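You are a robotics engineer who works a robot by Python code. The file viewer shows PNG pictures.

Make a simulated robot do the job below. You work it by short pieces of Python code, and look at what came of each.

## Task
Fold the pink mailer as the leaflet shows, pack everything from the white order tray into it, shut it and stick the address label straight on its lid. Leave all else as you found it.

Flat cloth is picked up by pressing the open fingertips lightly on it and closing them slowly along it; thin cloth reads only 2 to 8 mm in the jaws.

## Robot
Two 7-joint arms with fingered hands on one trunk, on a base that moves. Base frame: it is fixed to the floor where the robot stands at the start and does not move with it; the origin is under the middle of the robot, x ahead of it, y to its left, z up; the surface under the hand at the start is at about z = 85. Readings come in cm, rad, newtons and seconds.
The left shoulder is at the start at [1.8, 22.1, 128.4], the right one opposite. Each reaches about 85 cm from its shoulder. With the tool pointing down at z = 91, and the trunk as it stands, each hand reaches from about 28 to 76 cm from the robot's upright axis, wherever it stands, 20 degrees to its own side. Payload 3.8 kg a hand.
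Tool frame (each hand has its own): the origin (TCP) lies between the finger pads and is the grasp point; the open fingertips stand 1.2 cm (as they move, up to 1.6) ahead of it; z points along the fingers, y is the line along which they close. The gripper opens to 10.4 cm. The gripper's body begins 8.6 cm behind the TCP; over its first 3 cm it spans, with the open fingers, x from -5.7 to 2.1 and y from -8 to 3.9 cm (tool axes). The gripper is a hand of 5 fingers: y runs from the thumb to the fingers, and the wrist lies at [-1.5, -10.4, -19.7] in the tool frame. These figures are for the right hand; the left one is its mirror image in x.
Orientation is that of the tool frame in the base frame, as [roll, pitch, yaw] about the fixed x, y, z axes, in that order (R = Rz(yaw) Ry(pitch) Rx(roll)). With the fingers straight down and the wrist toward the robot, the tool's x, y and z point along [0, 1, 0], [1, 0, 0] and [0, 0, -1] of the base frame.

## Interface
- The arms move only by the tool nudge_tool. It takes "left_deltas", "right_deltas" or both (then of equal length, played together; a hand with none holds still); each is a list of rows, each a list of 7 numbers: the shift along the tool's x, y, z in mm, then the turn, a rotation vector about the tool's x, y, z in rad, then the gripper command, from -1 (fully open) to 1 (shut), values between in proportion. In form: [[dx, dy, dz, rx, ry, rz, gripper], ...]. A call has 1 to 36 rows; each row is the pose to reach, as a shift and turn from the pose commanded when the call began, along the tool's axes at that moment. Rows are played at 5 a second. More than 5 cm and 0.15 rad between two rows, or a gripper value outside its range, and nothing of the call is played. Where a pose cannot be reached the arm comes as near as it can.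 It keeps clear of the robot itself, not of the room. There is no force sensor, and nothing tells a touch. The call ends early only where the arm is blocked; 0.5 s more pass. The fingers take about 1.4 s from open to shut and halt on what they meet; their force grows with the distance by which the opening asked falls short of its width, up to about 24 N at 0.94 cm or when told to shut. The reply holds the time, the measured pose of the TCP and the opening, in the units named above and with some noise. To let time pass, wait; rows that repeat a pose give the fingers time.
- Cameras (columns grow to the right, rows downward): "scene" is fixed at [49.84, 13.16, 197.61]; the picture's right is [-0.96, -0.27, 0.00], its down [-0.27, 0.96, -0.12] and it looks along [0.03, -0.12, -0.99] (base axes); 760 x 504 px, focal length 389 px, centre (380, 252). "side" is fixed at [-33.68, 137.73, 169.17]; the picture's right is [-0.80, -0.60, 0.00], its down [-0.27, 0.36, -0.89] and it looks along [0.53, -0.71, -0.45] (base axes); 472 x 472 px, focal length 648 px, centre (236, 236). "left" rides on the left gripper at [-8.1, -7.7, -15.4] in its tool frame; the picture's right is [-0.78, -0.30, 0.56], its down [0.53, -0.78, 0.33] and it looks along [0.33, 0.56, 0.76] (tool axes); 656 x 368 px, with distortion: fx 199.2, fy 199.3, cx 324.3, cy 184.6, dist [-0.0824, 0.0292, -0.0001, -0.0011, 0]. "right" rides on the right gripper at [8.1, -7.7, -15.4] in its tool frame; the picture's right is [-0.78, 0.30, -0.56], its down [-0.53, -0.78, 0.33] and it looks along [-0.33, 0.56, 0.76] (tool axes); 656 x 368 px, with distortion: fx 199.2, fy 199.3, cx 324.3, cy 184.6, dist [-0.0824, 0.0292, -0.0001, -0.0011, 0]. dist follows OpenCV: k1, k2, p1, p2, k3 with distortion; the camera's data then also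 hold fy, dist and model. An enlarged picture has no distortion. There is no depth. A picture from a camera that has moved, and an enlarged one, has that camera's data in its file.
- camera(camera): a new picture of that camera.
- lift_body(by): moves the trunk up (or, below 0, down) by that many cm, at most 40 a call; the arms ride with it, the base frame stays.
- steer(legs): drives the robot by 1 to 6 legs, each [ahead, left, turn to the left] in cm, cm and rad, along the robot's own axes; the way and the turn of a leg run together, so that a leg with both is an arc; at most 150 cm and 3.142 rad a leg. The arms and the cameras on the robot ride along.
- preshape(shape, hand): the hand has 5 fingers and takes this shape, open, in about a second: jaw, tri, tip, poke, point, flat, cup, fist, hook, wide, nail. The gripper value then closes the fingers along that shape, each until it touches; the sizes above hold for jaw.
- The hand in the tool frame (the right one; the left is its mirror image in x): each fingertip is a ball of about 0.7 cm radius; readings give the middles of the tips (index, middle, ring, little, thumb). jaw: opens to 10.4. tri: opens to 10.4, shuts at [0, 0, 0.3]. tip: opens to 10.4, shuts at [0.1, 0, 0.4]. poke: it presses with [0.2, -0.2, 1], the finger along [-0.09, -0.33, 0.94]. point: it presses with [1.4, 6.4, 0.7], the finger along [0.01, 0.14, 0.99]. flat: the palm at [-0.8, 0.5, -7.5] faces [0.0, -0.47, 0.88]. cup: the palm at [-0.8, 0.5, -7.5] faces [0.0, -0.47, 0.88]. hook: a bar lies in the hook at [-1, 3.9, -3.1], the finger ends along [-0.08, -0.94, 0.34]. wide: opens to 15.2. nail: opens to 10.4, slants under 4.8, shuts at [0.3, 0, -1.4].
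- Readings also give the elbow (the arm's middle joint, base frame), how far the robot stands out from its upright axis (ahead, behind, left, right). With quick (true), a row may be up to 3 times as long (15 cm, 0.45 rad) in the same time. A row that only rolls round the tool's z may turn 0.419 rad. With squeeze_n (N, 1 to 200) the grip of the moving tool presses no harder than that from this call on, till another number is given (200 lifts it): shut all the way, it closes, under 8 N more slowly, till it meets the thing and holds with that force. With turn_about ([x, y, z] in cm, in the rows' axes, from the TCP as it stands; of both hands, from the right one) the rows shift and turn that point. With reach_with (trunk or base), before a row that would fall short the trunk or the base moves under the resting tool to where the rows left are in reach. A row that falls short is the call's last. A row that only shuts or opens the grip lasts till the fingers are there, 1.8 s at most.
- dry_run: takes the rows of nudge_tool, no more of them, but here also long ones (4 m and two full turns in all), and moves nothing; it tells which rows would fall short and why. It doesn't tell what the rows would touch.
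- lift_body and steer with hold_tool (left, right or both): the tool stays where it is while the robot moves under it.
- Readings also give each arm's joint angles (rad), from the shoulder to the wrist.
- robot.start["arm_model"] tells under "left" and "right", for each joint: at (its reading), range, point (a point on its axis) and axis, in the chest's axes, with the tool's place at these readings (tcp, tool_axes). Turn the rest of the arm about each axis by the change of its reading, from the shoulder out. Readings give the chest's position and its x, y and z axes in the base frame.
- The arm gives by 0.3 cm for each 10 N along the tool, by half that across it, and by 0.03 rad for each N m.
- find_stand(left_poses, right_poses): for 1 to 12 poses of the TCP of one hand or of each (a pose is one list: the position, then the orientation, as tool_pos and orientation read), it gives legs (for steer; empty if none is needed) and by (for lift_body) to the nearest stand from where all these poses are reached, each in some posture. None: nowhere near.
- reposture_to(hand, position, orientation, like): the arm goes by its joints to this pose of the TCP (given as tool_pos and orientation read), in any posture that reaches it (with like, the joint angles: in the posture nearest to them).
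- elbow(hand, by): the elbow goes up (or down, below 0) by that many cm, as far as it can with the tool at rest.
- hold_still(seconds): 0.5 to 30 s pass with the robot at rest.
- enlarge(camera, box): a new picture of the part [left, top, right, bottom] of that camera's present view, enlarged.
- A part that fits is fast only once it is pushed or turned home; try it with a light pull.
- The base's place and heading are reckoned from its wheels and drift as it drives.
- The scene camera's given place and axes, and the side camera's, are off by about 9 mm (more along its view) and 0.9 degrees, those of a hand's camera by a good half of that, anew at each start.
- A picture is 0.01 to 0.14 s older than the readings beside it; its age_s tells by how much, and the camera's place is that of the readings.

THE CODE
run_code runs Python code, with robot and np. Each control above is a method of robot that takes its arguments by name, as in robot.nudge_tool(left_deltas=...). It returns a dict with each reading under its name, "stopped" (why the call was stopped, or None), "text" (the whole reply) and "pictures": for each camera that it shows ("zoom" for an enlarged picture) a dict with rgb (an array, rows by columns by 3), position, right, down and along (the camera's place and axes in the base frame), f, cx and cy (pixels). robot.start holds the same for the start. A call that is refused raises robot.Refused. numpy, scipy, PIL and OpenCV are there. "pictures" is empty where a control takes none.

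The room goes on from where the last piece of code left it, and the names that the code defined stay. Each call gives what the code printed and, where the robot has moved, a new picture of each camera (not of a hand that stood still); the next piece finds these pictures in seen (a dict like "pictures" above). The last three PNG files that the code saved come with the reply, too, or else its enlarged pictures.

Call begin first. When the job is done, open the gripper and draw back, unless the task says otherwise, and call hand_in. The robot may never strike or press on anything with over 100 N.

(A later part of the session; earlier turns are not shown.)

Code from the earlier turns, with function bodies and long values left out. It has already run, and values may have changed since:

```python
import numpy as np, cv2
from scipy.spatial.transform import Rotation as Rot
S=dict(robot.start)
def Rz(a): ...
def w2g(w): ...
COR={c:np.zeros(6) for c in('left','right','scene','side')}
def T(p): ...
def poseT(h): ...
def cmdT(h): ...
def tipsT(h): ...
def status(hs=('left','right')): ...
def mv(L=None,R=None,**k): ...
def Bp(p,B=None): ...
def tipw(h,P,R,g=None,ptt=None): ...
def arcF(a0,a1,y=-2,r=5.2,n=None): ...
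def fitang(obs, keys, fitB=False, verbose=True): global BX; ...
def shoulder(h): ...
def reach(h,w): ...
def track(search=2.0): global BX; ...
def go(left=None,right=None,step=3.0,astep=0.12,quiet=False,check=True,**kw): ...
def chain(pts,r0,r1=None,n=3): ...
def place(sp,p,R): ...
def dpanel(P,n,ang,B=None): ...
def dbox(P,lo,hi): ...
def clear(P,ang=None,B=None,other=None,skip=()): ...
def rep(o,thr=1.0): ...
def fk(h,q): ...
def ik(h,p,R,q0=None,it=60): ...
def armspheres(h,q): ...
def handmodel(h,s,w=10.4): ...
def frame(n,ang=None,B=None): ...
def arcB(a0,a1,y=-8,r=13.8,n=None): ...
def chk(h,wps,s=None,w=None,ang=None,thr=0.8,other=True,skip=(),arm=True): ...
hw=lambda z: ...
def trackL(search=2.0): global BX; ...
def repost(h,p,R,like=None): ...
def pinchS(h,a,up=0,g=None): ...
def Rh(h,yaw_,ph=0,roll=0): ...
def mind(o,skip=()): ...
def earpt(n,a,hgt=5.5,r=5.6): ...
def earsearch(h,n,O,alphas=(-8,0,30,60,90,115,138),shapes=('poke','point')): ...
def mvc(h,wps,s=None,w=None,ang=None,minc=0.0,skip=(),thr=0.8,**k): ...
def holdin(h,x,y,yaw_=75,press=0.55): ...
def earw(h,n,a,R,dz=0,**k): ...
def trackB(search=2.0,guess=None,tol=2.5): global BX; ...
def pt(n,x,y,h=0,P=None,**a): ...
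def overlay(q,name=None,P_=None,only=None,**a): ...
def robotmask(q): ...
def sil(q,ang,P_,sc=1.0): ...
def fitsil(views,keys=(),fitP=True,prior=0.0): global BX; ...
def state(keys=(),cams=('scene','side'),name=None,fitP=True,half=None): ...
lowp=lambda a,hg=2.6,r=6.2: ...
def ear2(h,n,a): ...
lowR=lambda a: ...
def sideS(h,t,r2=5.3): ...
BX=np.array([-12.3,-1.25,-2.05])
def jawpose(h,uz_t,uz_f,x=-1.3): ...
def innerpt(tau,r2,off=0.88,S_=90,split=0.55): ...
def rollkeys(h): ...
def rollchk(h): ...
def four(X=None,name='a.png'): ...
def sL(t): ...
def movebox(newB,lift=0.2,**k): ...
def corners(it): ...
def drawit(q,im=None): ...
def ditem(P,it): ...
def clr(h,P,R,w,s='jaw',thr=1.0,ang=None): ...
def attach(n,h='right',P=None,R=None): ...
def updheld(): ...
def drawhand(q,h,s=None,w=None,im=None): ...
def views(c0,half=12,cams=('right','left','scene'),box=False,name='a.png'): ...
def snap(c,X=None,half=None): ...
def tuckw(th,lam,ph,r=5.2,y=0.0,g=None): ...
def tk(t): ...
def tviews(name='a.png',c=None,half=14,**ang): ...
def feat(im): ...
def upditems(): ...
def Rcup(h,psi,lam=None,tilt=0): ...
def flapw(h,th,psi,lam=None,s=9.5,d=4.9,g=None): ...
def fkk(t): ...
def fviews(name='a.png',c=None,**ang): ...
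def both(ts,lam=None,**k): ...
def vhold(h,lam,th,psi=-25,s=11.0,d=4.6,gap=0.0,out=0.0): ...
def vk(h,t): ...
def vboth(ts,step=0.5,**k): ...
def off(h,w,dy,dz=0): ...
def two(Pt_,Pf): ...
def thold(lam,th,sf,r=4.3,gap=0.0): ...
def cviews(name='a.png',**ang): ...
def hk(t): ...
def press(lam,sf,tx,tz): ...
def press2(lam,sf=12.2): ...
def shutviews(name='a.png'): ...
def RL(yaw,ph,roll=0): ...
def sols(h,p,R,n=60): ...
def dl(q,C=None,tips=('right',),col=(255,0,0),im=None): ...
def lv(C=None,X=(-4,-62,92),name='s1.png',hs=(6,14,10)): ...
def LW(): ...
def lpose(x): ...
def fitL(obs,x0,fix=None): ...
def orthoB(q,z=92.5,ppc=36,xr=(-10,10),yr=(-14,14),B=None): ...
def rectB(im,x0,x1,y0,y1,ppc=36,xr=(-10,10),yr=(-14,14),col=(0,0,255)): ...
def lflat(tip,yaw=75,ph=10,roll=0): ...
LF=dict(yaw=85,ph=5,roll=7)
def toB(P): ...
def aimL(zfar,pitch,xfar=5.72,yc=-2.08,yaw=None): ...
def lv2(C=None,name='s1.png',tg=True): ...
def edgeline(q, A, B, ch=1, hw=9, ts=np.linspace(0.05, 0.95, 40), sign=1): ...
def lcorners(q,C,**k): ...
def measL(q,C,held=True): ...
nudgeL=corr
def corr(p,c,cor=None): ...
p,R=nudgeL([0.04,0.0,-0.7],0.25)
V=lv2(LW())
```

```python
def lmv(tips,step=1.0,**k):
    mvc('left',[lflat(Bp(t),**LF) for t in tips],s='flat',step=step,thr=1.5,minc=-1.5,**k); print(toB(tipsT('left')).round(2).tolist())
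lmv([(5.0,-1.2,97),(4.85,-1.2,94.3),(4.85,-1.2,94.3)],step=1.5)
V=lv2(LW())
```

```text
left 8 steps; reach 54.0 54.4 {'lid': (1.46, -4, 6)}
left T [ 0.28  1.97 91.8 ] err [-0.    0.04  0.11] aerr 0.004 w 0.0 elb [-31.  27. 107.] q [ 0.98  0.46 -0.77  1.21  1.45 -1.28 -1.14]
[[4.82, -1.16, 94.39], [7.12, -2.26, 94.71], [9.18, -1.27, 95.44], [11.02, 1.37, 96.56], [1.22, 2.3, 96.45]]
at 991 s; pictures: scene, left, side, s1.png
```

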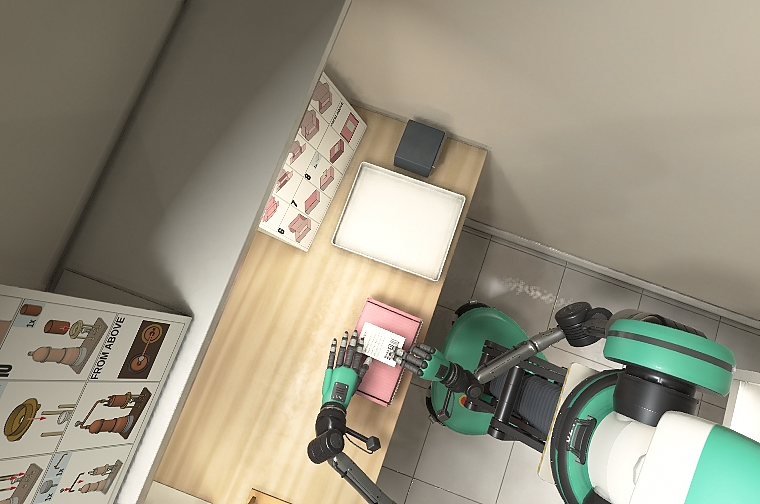

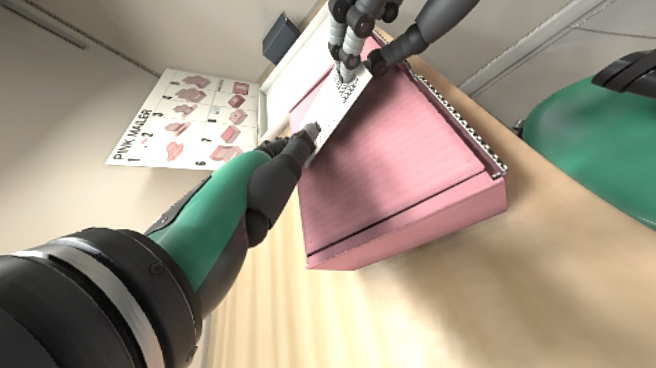

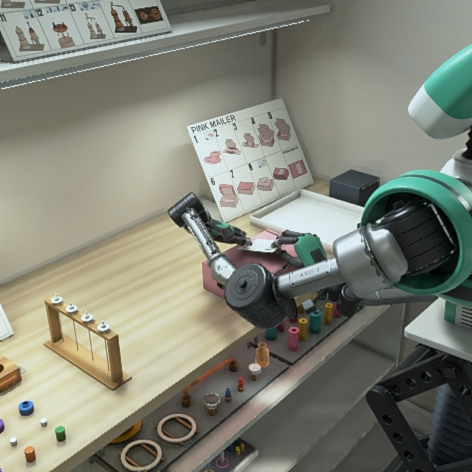

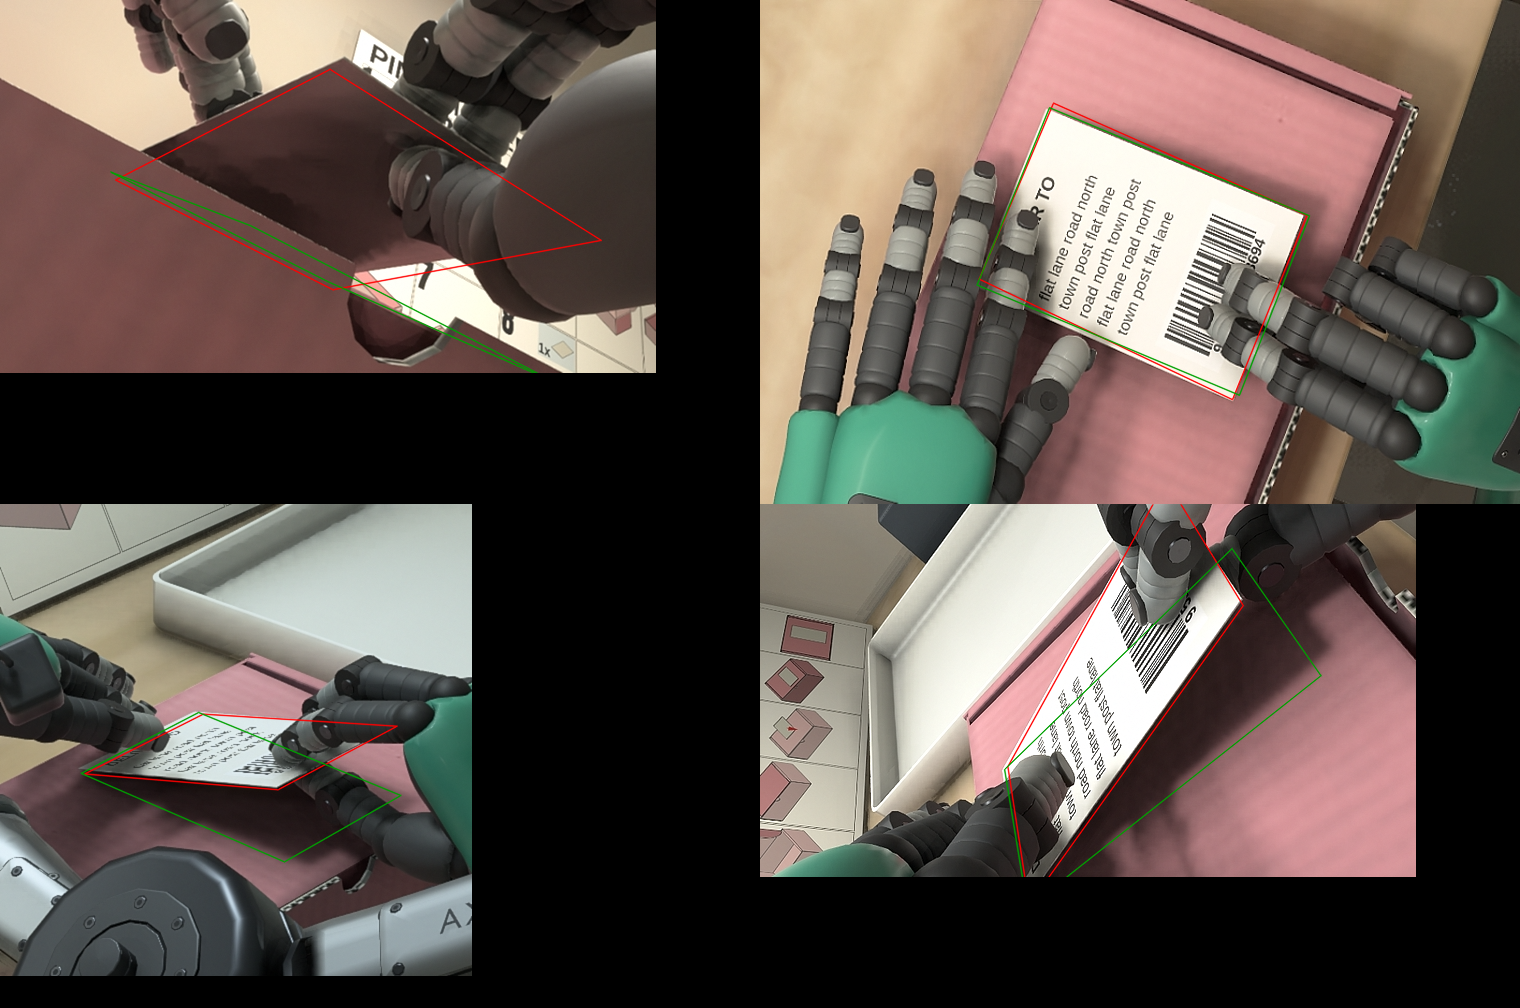

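```python
lmv([(4.85,-1.2,93.1),(4.85,-1.2,93.1)],step=0.25)
V=lv2(LW()); status()
try: Pm=measL(V[1],LW())
except Exception as e: print(e)
```

```text
left 2 steps; reach 54.6 54.6 {'B': (0.38, -4, 0), 'lid': (0.26, -4, 0)}
left T [ 0.25  1.96 90.58] err [-0.03  0.04  0.09] aerr 0.001 w 0.0 elb [-32.  26. 107.] q [ 0.97  0.45 -0.77  1.2   1.45 -1.26 -1.16]
[[4.77, -1.33, 93.53], [7.12, -2.25, 93.52], [9.18, -1.25, 94.25], [11.01, 1.39, 95.35], [1.21, 2.31, 95.25]]
left T [ 0.25  1.96 90.58] err [-0.03  0.04  0.09] aerr 0.001 w 0.0 elb [-32.  26. 107.] q [ 0.97  0.45 -0.77  1.2   1.45 -1.26 -1.16]
right T [-9.57 -7.49 95.61] err [ 0.09  0.13 -0.08] aerr 0.005 w 0.01 elb [-53. -30.  93.] q [ 0.08  0.15 -0.87  1.69  1.2   1.05 -1.32]
[[470.2, 400.7], [543.0, 216.1], [287.6, 105.7], [215.1, 282.7]]
[[-5.18, 1.71, 95.65], [-5.2, -5.9, 95.64], [5.79, -5.92, 92.35], [5.8, 1.7, 92.37]]
yaws [-0.04 -0.09 -0.09 -0.18] far mid [ 5.8  -2.11 92.36] centre [ 0.3 -2.1 94. ]
at 992 s; pictures: scene, left, side, s1.png
```

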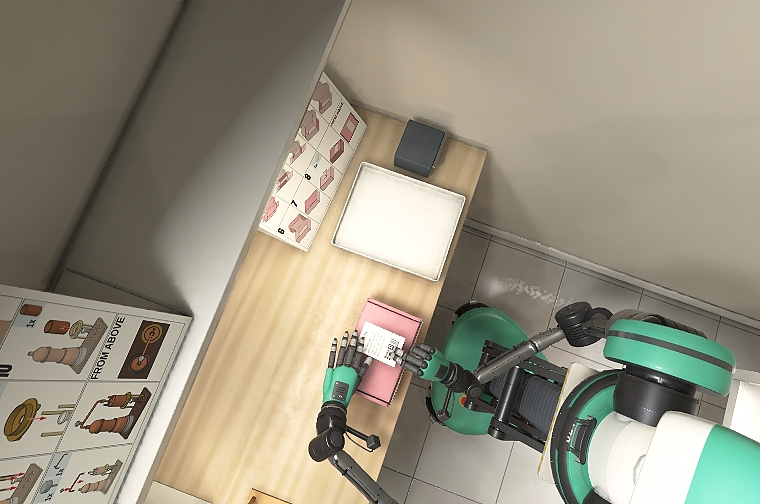

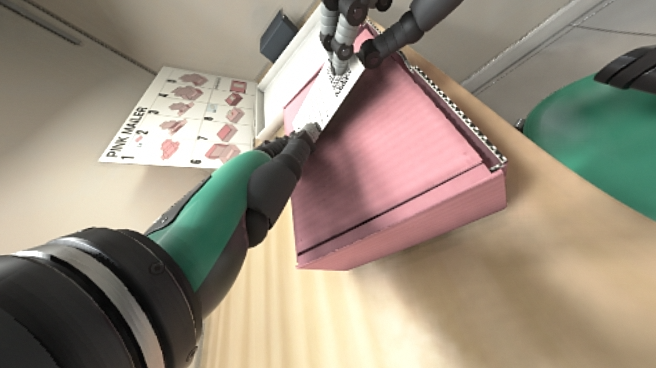

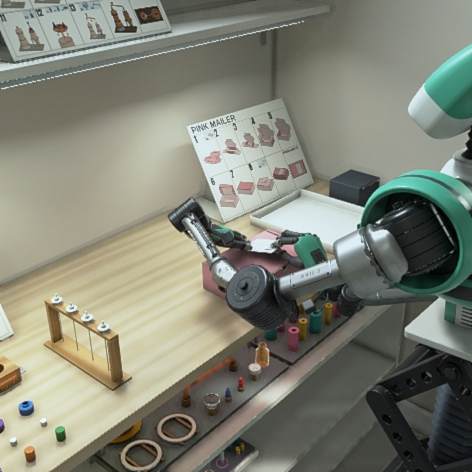

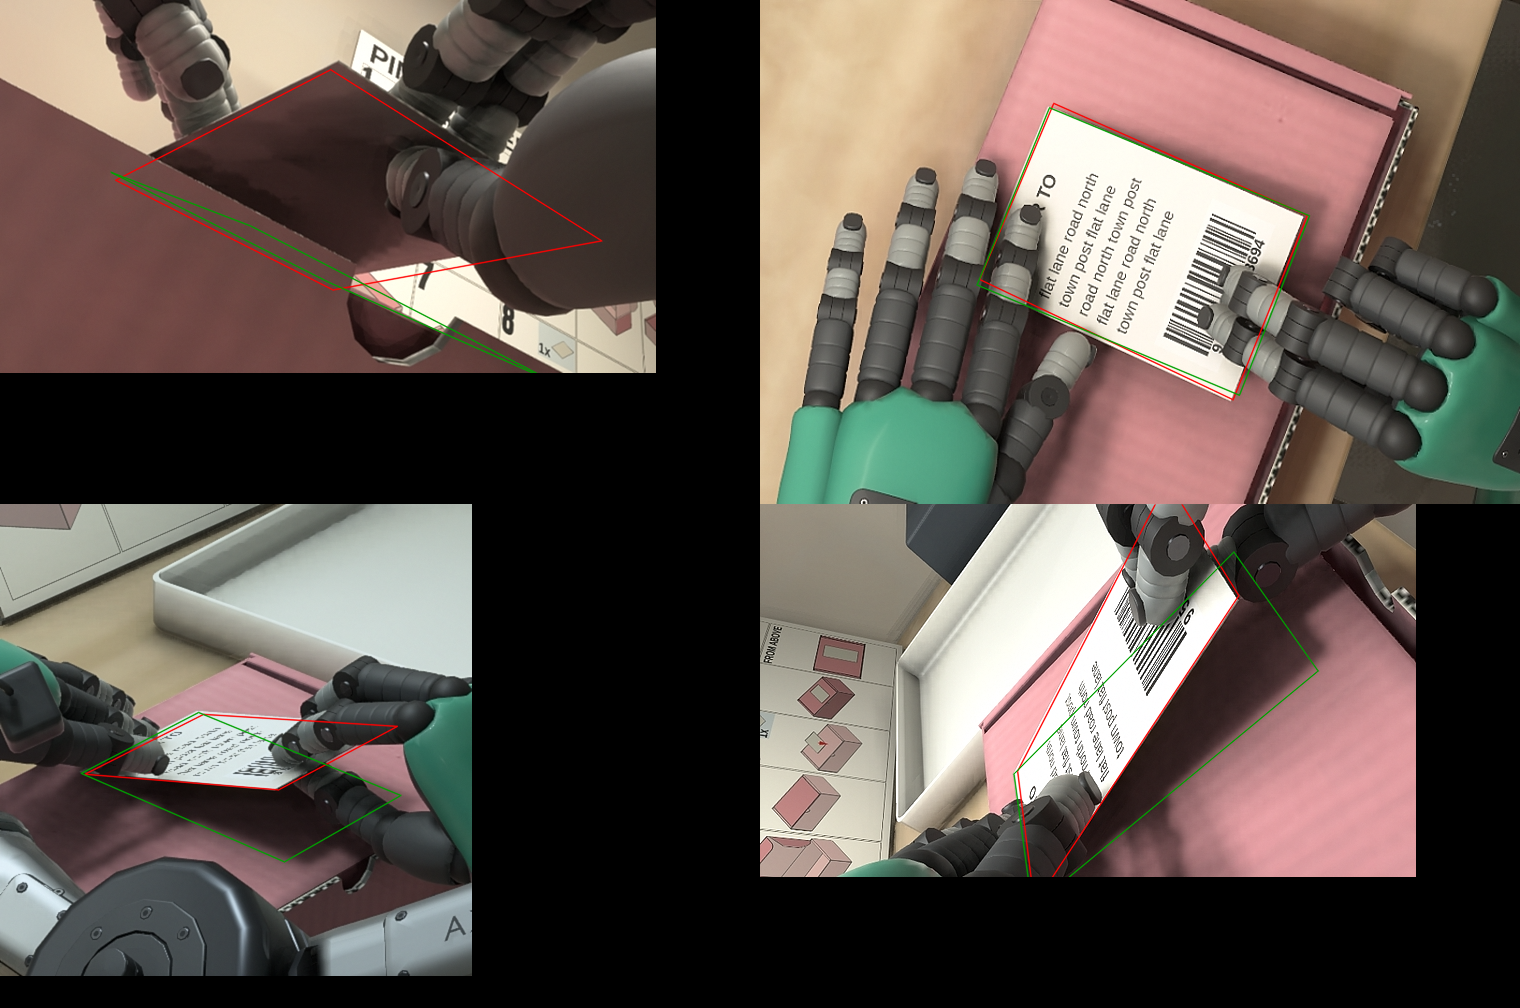

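```python
lmv([(4.85,-1.2,92.75),(4.85,-1.2,92.75)],step=0.2)
p,R=cmdT('right'); g1=w2g(1.2); p=p+[0,0,0.25]
mvc('right',[(p,R,w2g(0.6)),(p,R,g1),(p,R,g1)],w=1.2,step=0.3,thr=2)
print(toB(tipsT('right')).round(2).tolist())
V=lv2(None); Pm=measL(V[1],Pm)
```

```text
left 2 steps; reach 54.7 54.7 {'B': (0.08, -4, 0), 'lid': (-0.09, -4, 0)}
left T [ 0.44  1.96 90.18] err [0.16 0.03 0.04] aerr 0.003 w 0.0 elb [-32.  27. 107.] q [ 0.96  0.45 -0.77  1.19  1.45 -1.26 -1.17]
[[4.88, -1.58, 93.29], [7.28, -2.25, 93.12], [9.34, -1.26, 93.85], [11.18, 1.38, 94.96], [1.38, 2.32, 94.84]]
right 3 steps; reach 45.3 45.3 {'F': (0.49, -10, 0), 'lid': (0.59, -8, 0), 'tuck': (0.6, -9, 0)}
right T [-9.62 -7.53 95.87] err [ 0.05  0.09 -0.07] aerr 0.006 w 1.2 elb [-53. -30.  93.] q [ 0.08  0.15 -0.87  1.7   1.2   1.04 -1.33]
[[-3.34, -1.16, 97.08], [-3.42, -2.8, 97.02], [-9.8, -3.8, 96.36], [-10.67, -4.82, 96.5], [-4.17, -1.92, 94.28]]
[[469.1, 400.0], [546.3, 218.0], [292.2, 100.7], [215.4, 275.7]]
[[-5.13, 1.7, 95.65], [-5.35, -5.89, 95.64], [5.7, -6.18, 92.35], [5.9, 1.44, 92.37]]
yaws [-1.33 -1.52 -1.53 -1.68] far mid [ 5.8  -2.37 92.36] centre [ 0.28 -2.23 94.  ]
at 995 s; pictures: scene, right, side, s1.png
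```

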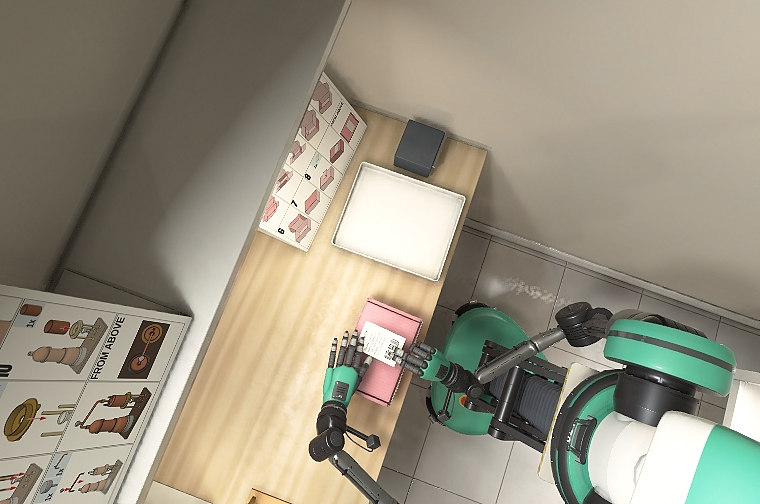

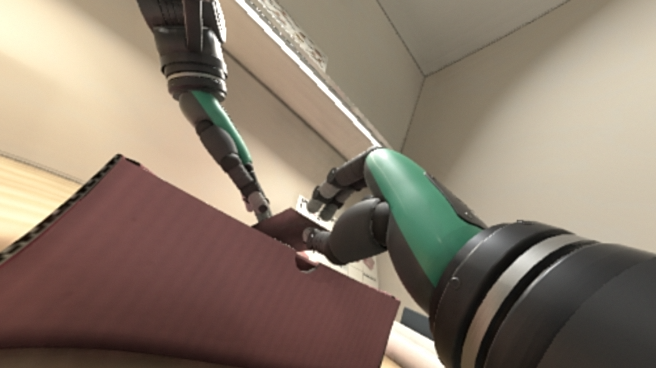

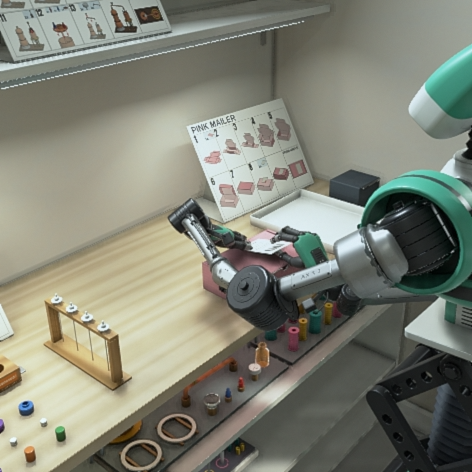

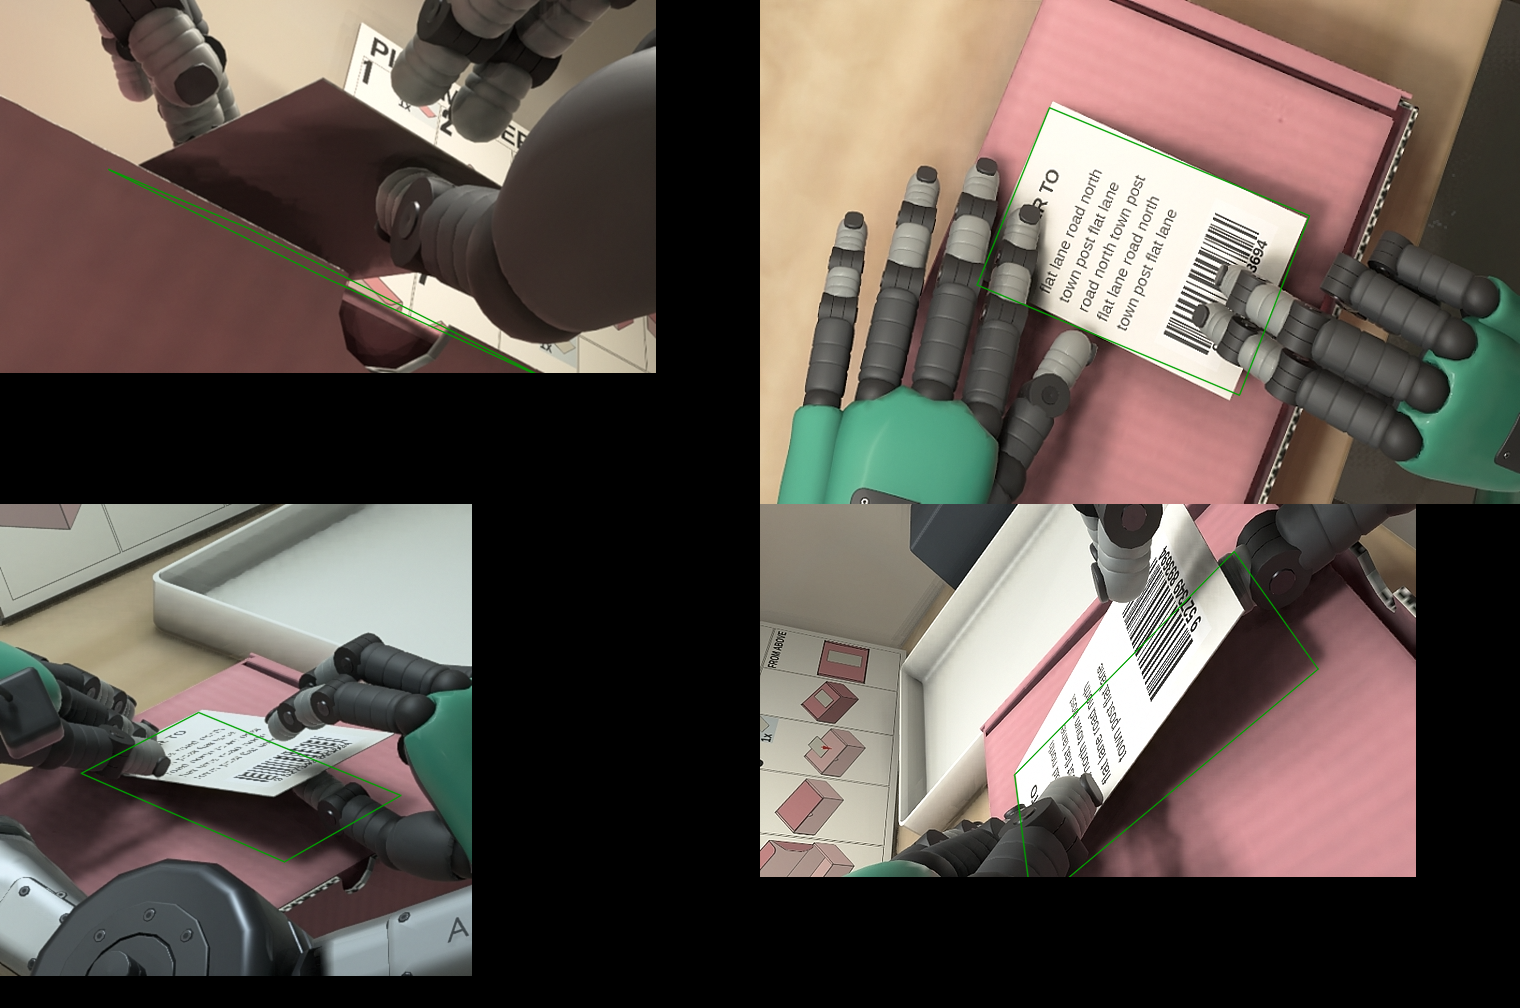

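```python
lmv([(4.8,-0.98,92.75),(4.8,-0.98,92.75)],step=0.1)
Pm[:2,2]=95.35; Pm[2:,2]=92.55
V=lv2(None); Pm=measL(V[1],Pm)
```

```text
left 2 steps; reach 54.7 54.7 {'B': (0.11, -4, 0), 'lid': (-0.09, -4, 0)}
left T [ 0.35  2.17 90.25] err [0.11 0.03 0.11] aerr 0.004 w 0.0 elb [-32.  27. 107.] q [ 0.96  0.46 -0.77  1.19  1.45 -1.26 -1.17]
[[4.69, -1.34, 93.43], [7.25, -2.15, 93.35], [9.25, -1.03, 93.95], [11.08, 1.61, 95.05], [1.28, 2.53, 94.93]]
[[468.3, 410.3], [549.8, 230.1], [299.9, 105.2], [218.4, 278.5]]
[[-5.27, 2.11, 95.35], [-5.68, -5.49, 95.35], [5.33, -6.14, 92.55], [5.74, 1.48, 92.55]]
yaws [-3.26 -3.37 -3.05 -3.04] far mid [ 5.54 -2.33 92.55] centre [ 0.03 -2.01 93.95]
at 996 s; pictures: scene, side, s1.png
```

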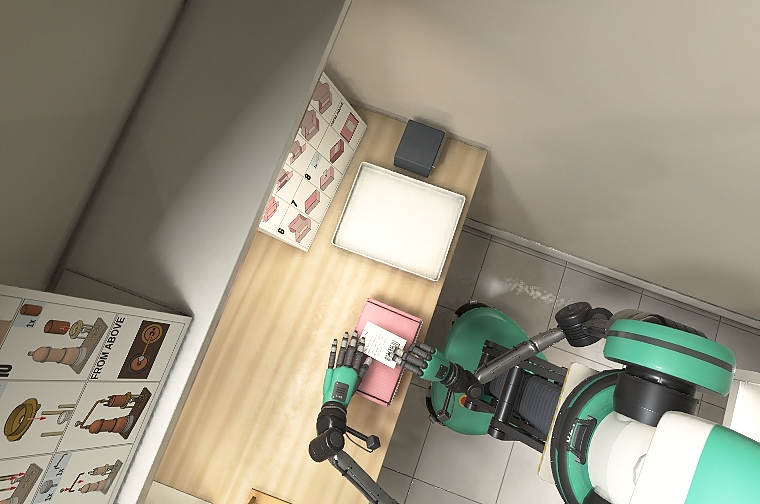

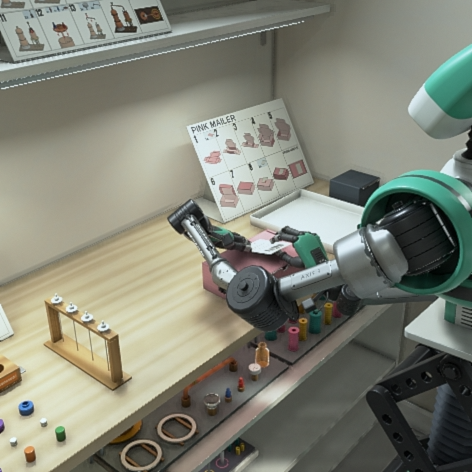

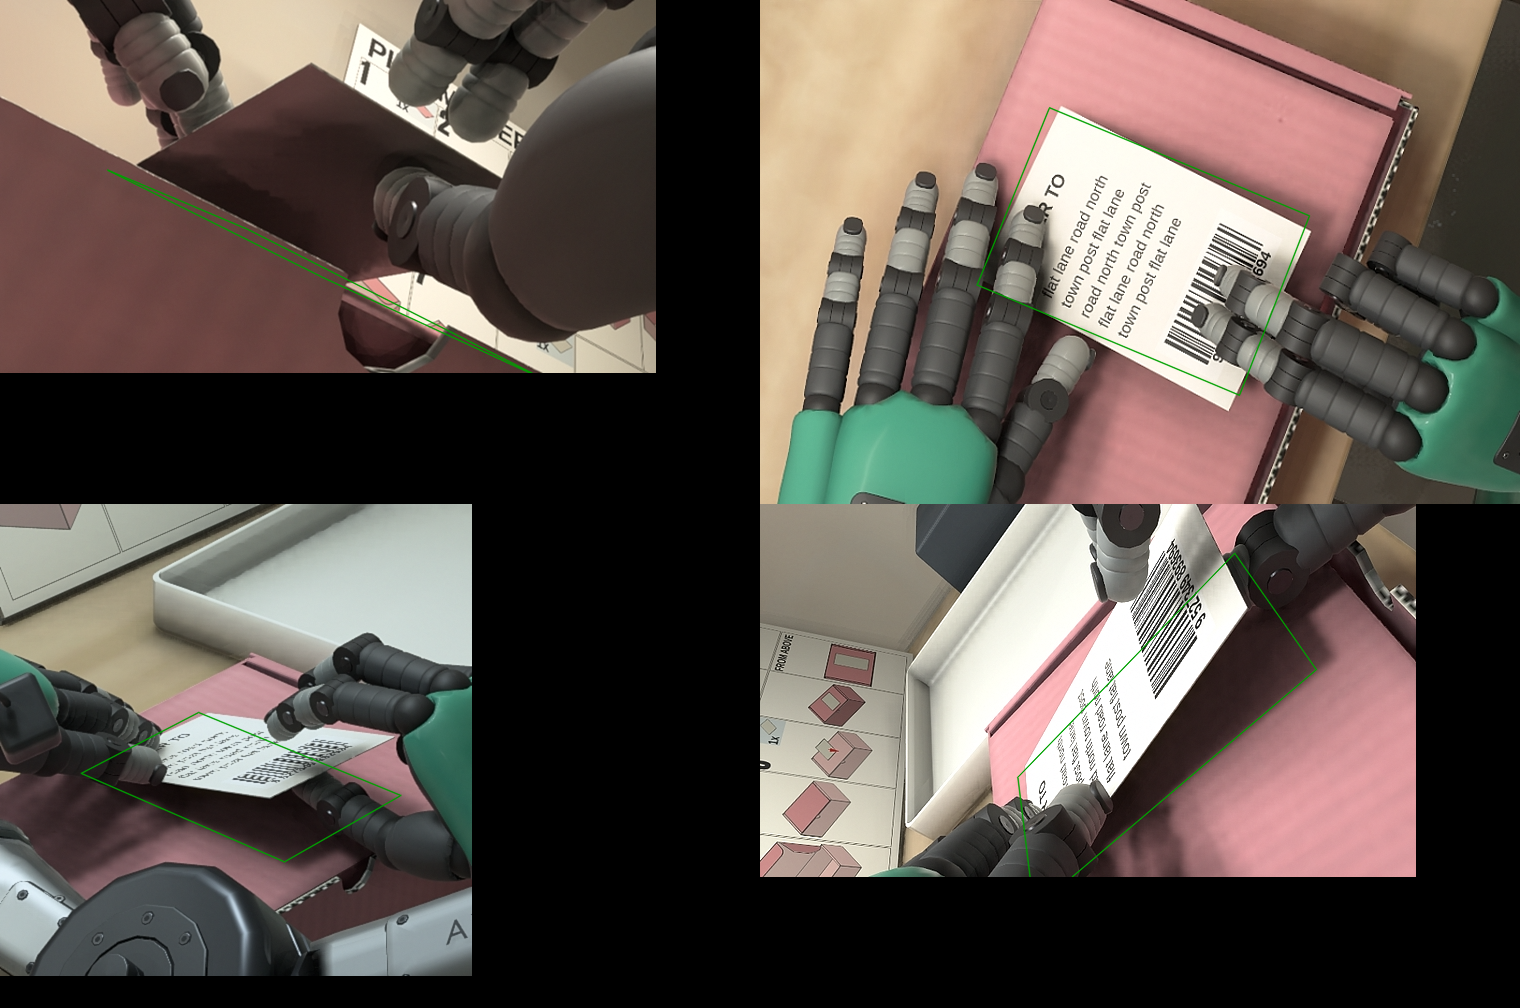

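```python
p,R=cmdT('right'); p=p-[0,0,0.3]
mv(R=[(p,R,w2g(0.5)),(p,R,1),(p,R,1),(p,R,1)],squeeze_n=7)
lmv([(4.8,-0.98,94.6),(4.8,-0.98,94.6)],step=0.4)
Pm[:2,2]=95.65; Pm[2:,2]=92.55
V=lv2(None); Pm=measL(V[1],Pm); print(toB(tipsT('right')).round(2).tolist())
```

```text
right T [-9.69 -7.53 95.61] err [-0.03  0.09 -0.03] aerr 0.006 w 0.0 elb [-53. -31.  93.] q [ 0.08  0.15 -0.87  1.68  1.2   1.05 -1.32]
left 2 steps; reach 54.3 54.3 {}
left T [ 0.33  2.13 92.1 ] err [ 0.09 -0.02  0.11] aerr 0.002 w 0.0 elb [-32.  27. 107.] q [ 0.98  0.47 -0.76  1.22  1.45 -1.29 -1.13]
[[4.78, -1.43, 95.25], [7.25, -2.03, 95.08], [9.24, -1.09, 95.77], [11.07, 1.56, 96.88], [1.27, 2.47, 96.75]]
[[468.3, 411.4], [550.2, 230.6], [300.2, 106.7], [219.2, 279.8]]
[[-5.26, 2.11, 95.65], [-5.67, -5.49, 95.65], [5.3, -6.09, 92.55], [5.69, 1.51, 92.55]]
yaws [-3.13 -3.1  -2.96 -3.09] far mid [ 5.49 -2.29 92.55] centre [ 0.02 -1.99 94.1 ]
[[-3.59, -1.19, 95.92], [-3.84, -2.72, 96.03], [-10.87, -3.89, 96.64], [-11.48, -4.94, 96.76], [-4.27, -1.96, 94.86]]
at 999 s; pictures: scene, right, left, side, s1.png
```

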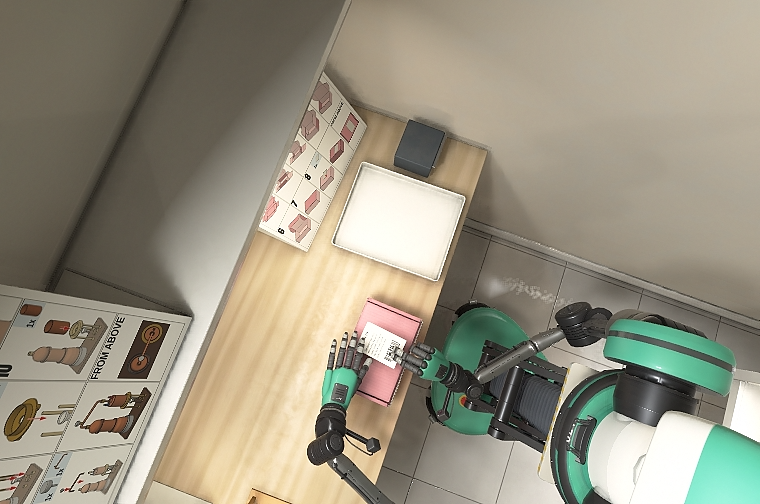

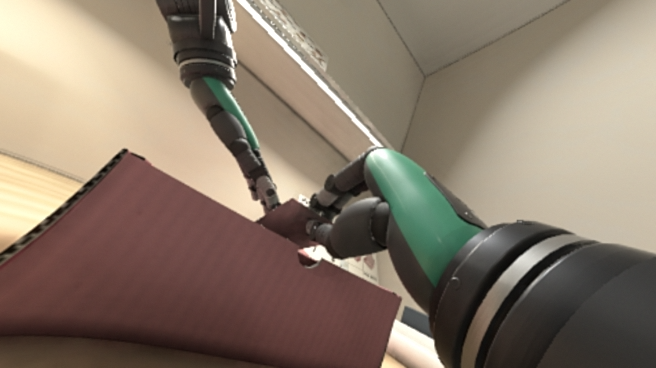

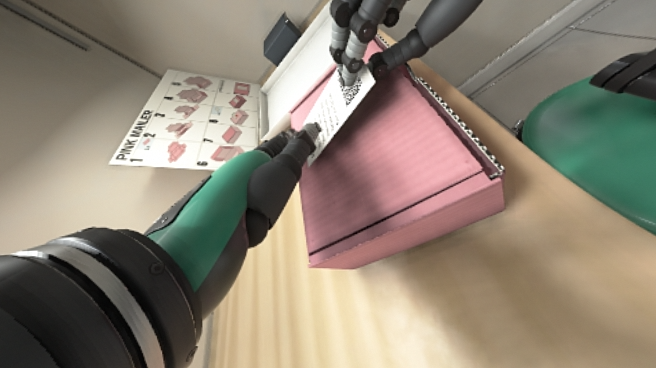

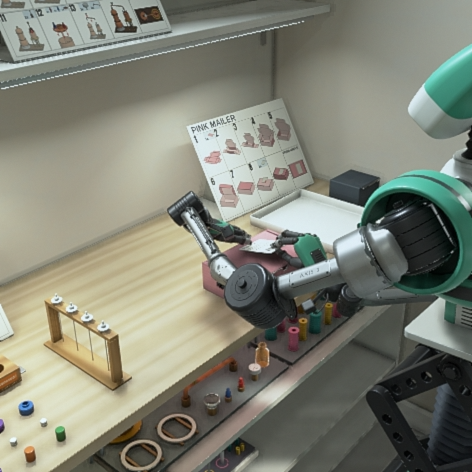

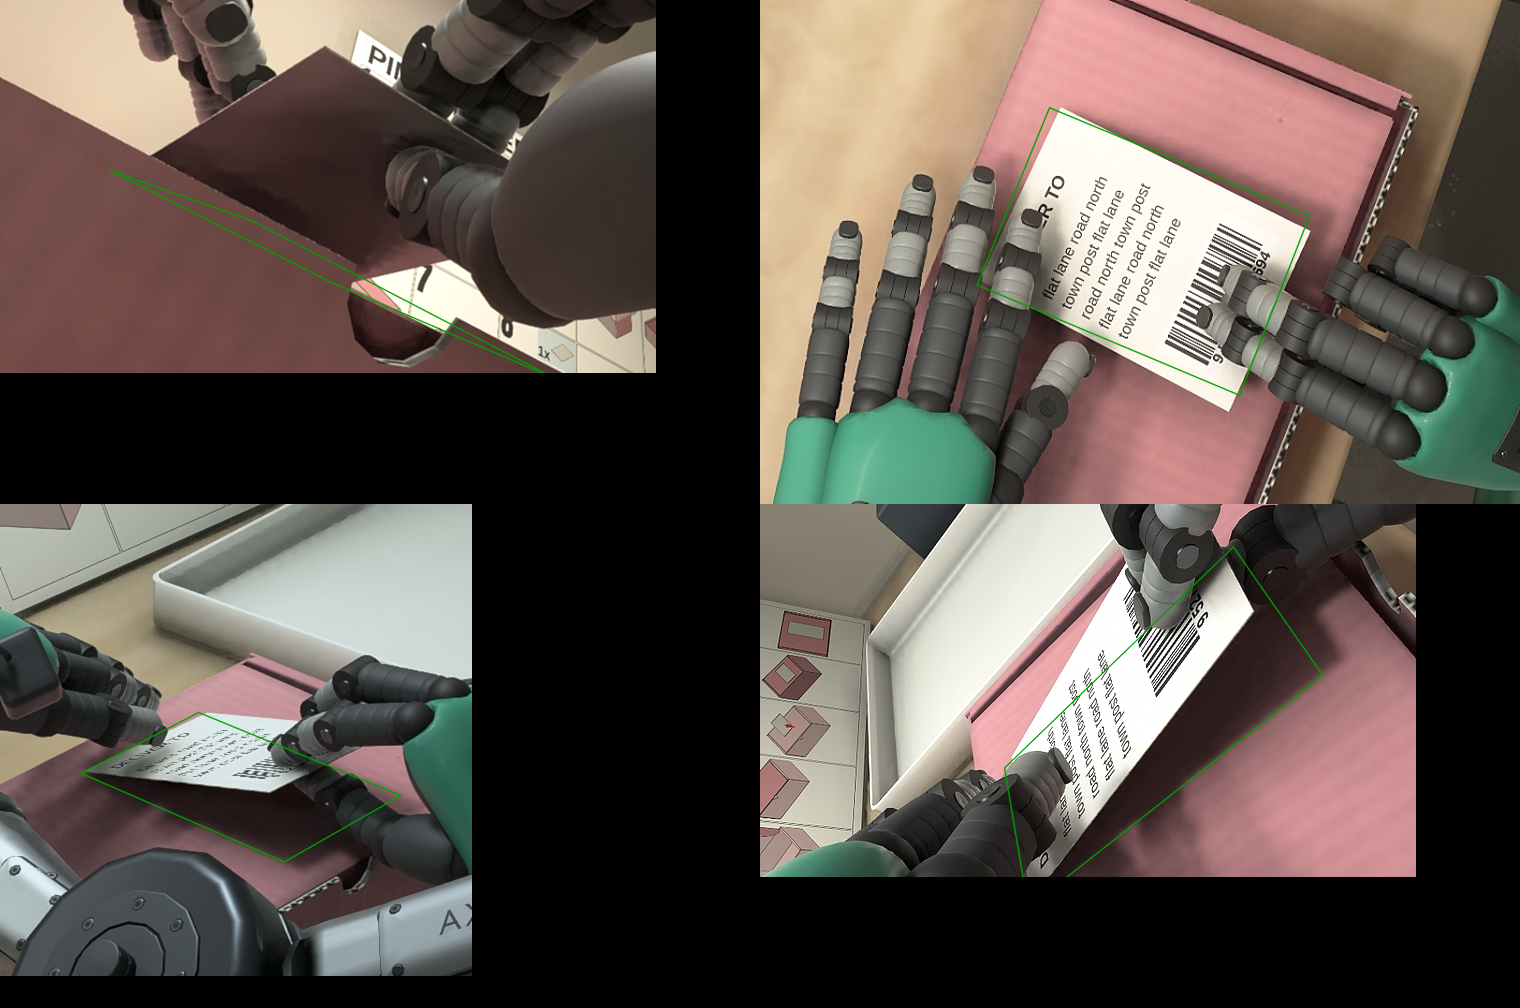

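```python
pm,Rm=poseT('right'); LT=(Pm-pm)@Rm
p,R=cmdT('right'); mv(R=[(p+[0,0,0.9],R,1)],step=0.3,quiet=True)
p,R=nudgeL([0.22,0.22,0],2.9)
mv(R=[(p,R,1),(p,R,1)],step=0.3,astep=0.02)
V=lv2(LW()); Pm=measL(V[1],LW())
```

```text
right T [-9.25 -7.85 96.31] err [ 0.2   0.05 -0.23] aerr 0.007 w 0.0 elb [-53. -32.  93.] q [ 0.09  0.2  -0.87  1.74  1.24  1.   -1.33]
[[470.7, 405.0], [544.9, 219.0], [290.5, 106.5], [217.4, 284.3]]
[[-5.19, 1.77, 96.35], [-5.24, -5.86, 96.35], [5.66, -5.97, 93.19], [5.68, 1.63, 93.19]]
yaws [-0.72 -0.57 -0.17 -0.43] far mid [ 5.67 -2.17 93.19] centre [ 0.23 -2.11 94.77]
at 1001 s; pictures: scene, right, side, s1.png
```

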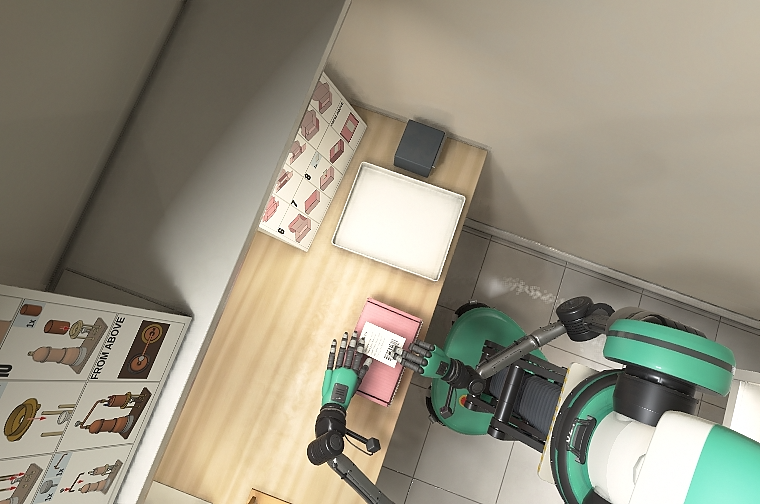

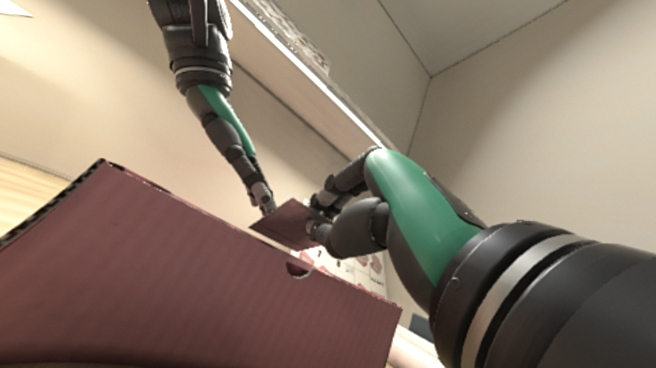

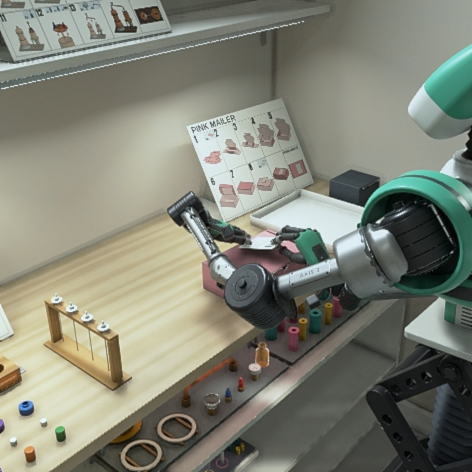

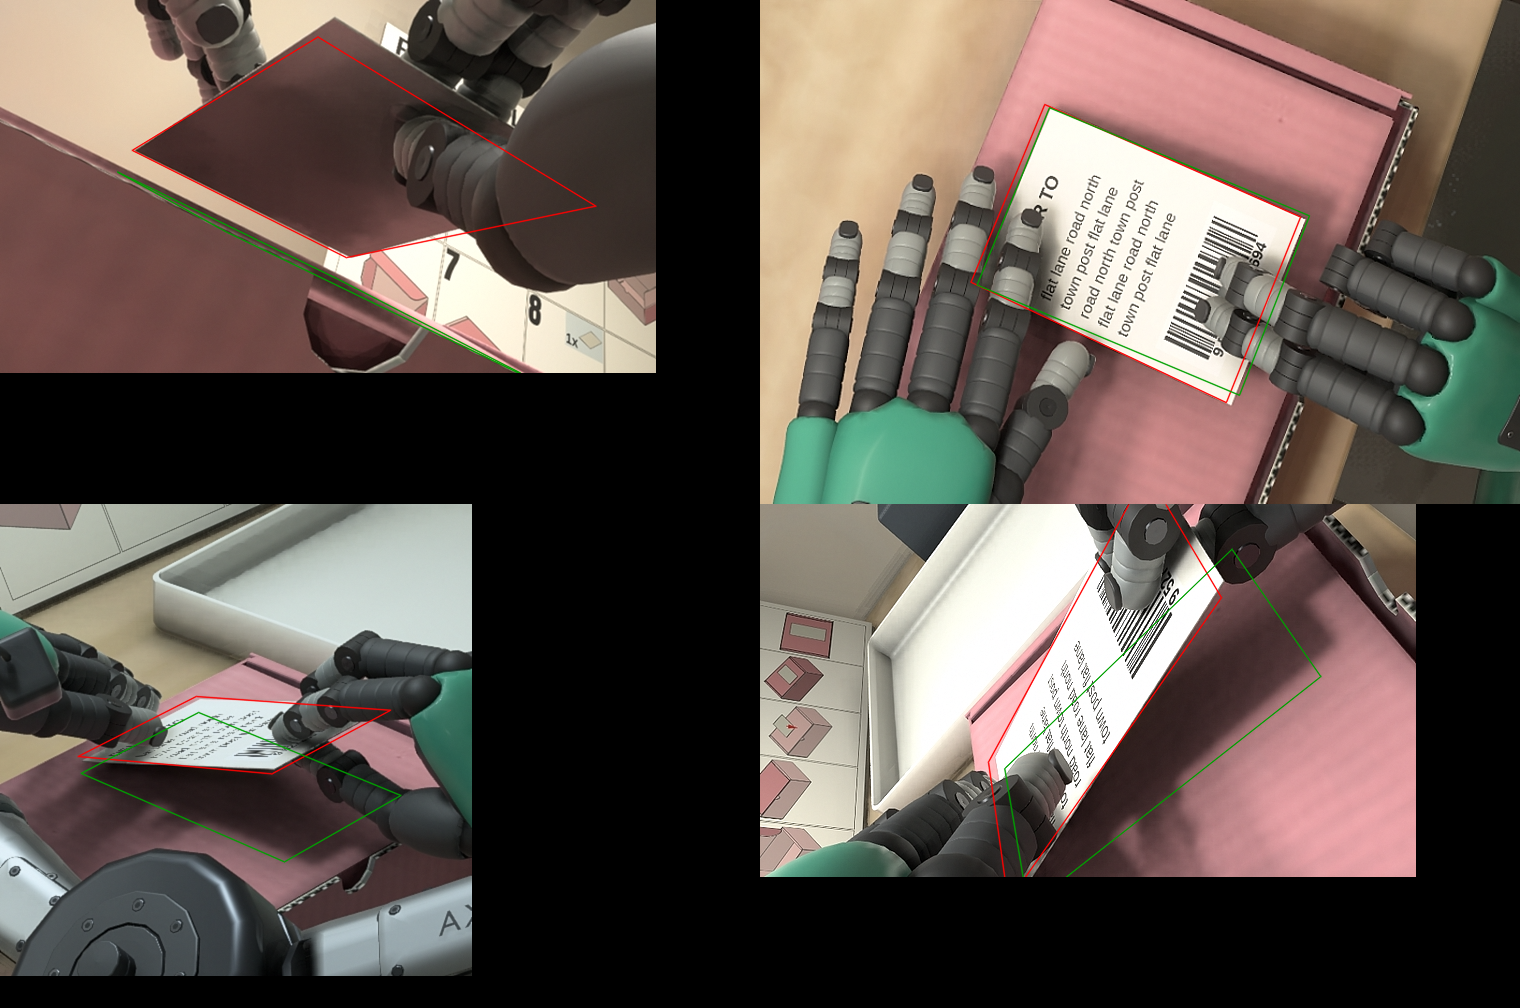

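```python
def tl(): 
    pl,Rl_=poseT('left'); return (np.array(tipsT('left'))-pl)@Rl_
def lf(t,g): 
    w=lflat(Bp(t),**LF); return (w[0],w[1],g)
mv(L=[lf((4.0,-0.98,96),-1),lf((4.0,5.5,96),-1)],step=1.5,quiet=True)
print('bent',tl().round(2).tolist())
mv(L=[lf((4.0,5.5,96),-0.9)]*3,quiet=True); print('g-.9',tl().round(2).tolist(),S['left_grip_width'])
mv(L=[lf((4.0,5.5,96),-0.8)]*3,quiet=True); print('g-.8',tl().round(2).tolist(),S['left_grip_width'])
print(toB(tipsT('left')).round(2).tolist())
```

```text
bent [[-1.17, 9.72, -2.48], [1.19, 10.51, -1.94], [3.33, 9.81, -2.43], [5.53, 7.44, -3.49], [-4.08, 5.68, -4.72]]
g-.9 [[-1.17, 9.72, -2.48], [1.19, 10.51, -1.94], [3.33, 9.81, -2.43], [5.53, 7.44, -3.49], [-4.08, 5.68, -4.72]] 0.0
g-.8 [[-1.17, 9.72, -2.48], [1.19, 10.51, -1.94], [3.33, 9.81, -2.43], [5.53, 7.44, -3.49], [-4.08, 5.68, -4.72]] 0.0
[[3.97, 5.16, 96.64], [6.44, 4.56, 96.47], [8.43, 5.5, 97.16], [10.26, 8.14, 98.27], [0.46, 9.06, 98.14]]
at 1014 s; pictures: scene, left, side
```

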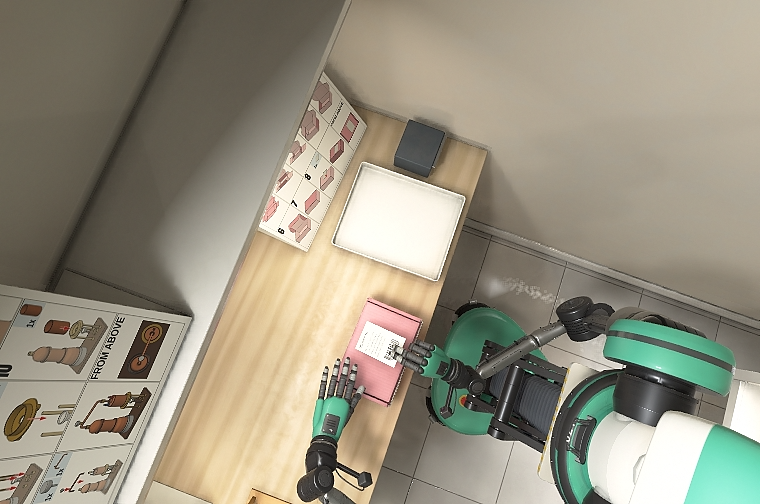

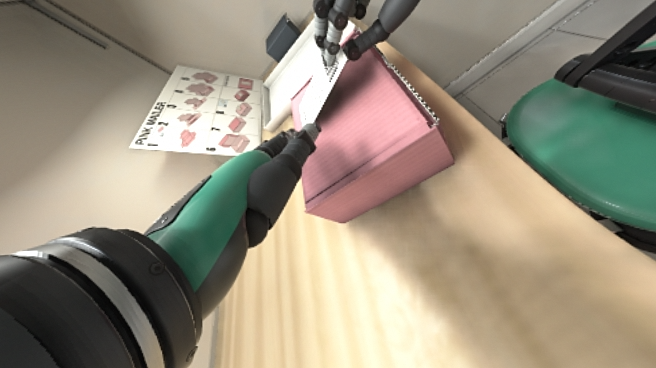

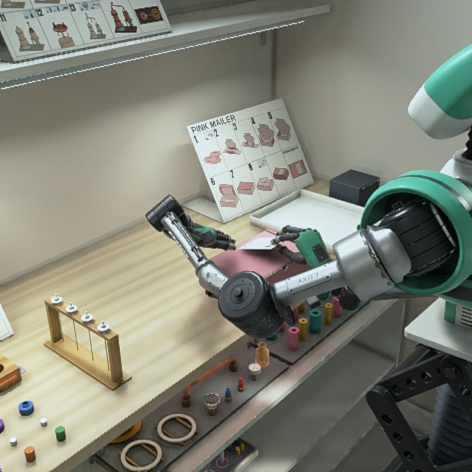

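```python
IT=tl()[0]; LF=dict(yaw=85,ph=5,roll=12)
for z in (94.2,93.2,92.9,92.6,92.9,93.2,94.2):
    mv(L=[lf((4.0,5.5,z),-1)]*2,step=0.5,quiet=True); e=poseT('left')[0]-cmdT('left')[0]
    print(z,toB(tipsT('left'))[:2].round(2).tolist(),tl()[0].round(2),e.round(2))
```

```text
94.2 [[4.12, 5.51, 94.32], [6.61, 4.94, 94.36]] [-1.17  9.72 -2.48] [0.1  0.02 0.15]
93.2 [[3.88, 5.37, 93.2], [6.36, 4.79, 93.24]] [-1.17  9.72 -2.48] [-0.14 -0.12  0.03]
92.9 [[4.01, 5.66, 93.0], [6.42, 4.89, 93.11]] [-1.17  9.72 -2.48] [0.03 0.15 0.09]
92.6 [[3.93, 5.51, 93.04], [6.29, 4.6, 93.22]] [-1.18  9.65 -2.52] [-0.05 -0.08  0.34]
92.9 [[3.95, 5.63, 93.11], [6.47, 4.86, 93.09]] [-1.2   9.6  -2.48] [-0.   -0.    0.18]
93.2 [[3.97, 5.55, 93.09], [6.35, 4.86, 93.14]] [-1.18  9.56 -2.36] [-0.03 -0.1   0.01]
94.2 [[4.03, 5.5, 94.22], [6.4, 5.17, 93.9]] [-1.18  9.76 -2.48] [0.03 0.05 0.06]
at 1020 s; pictures: scene, left, side
```

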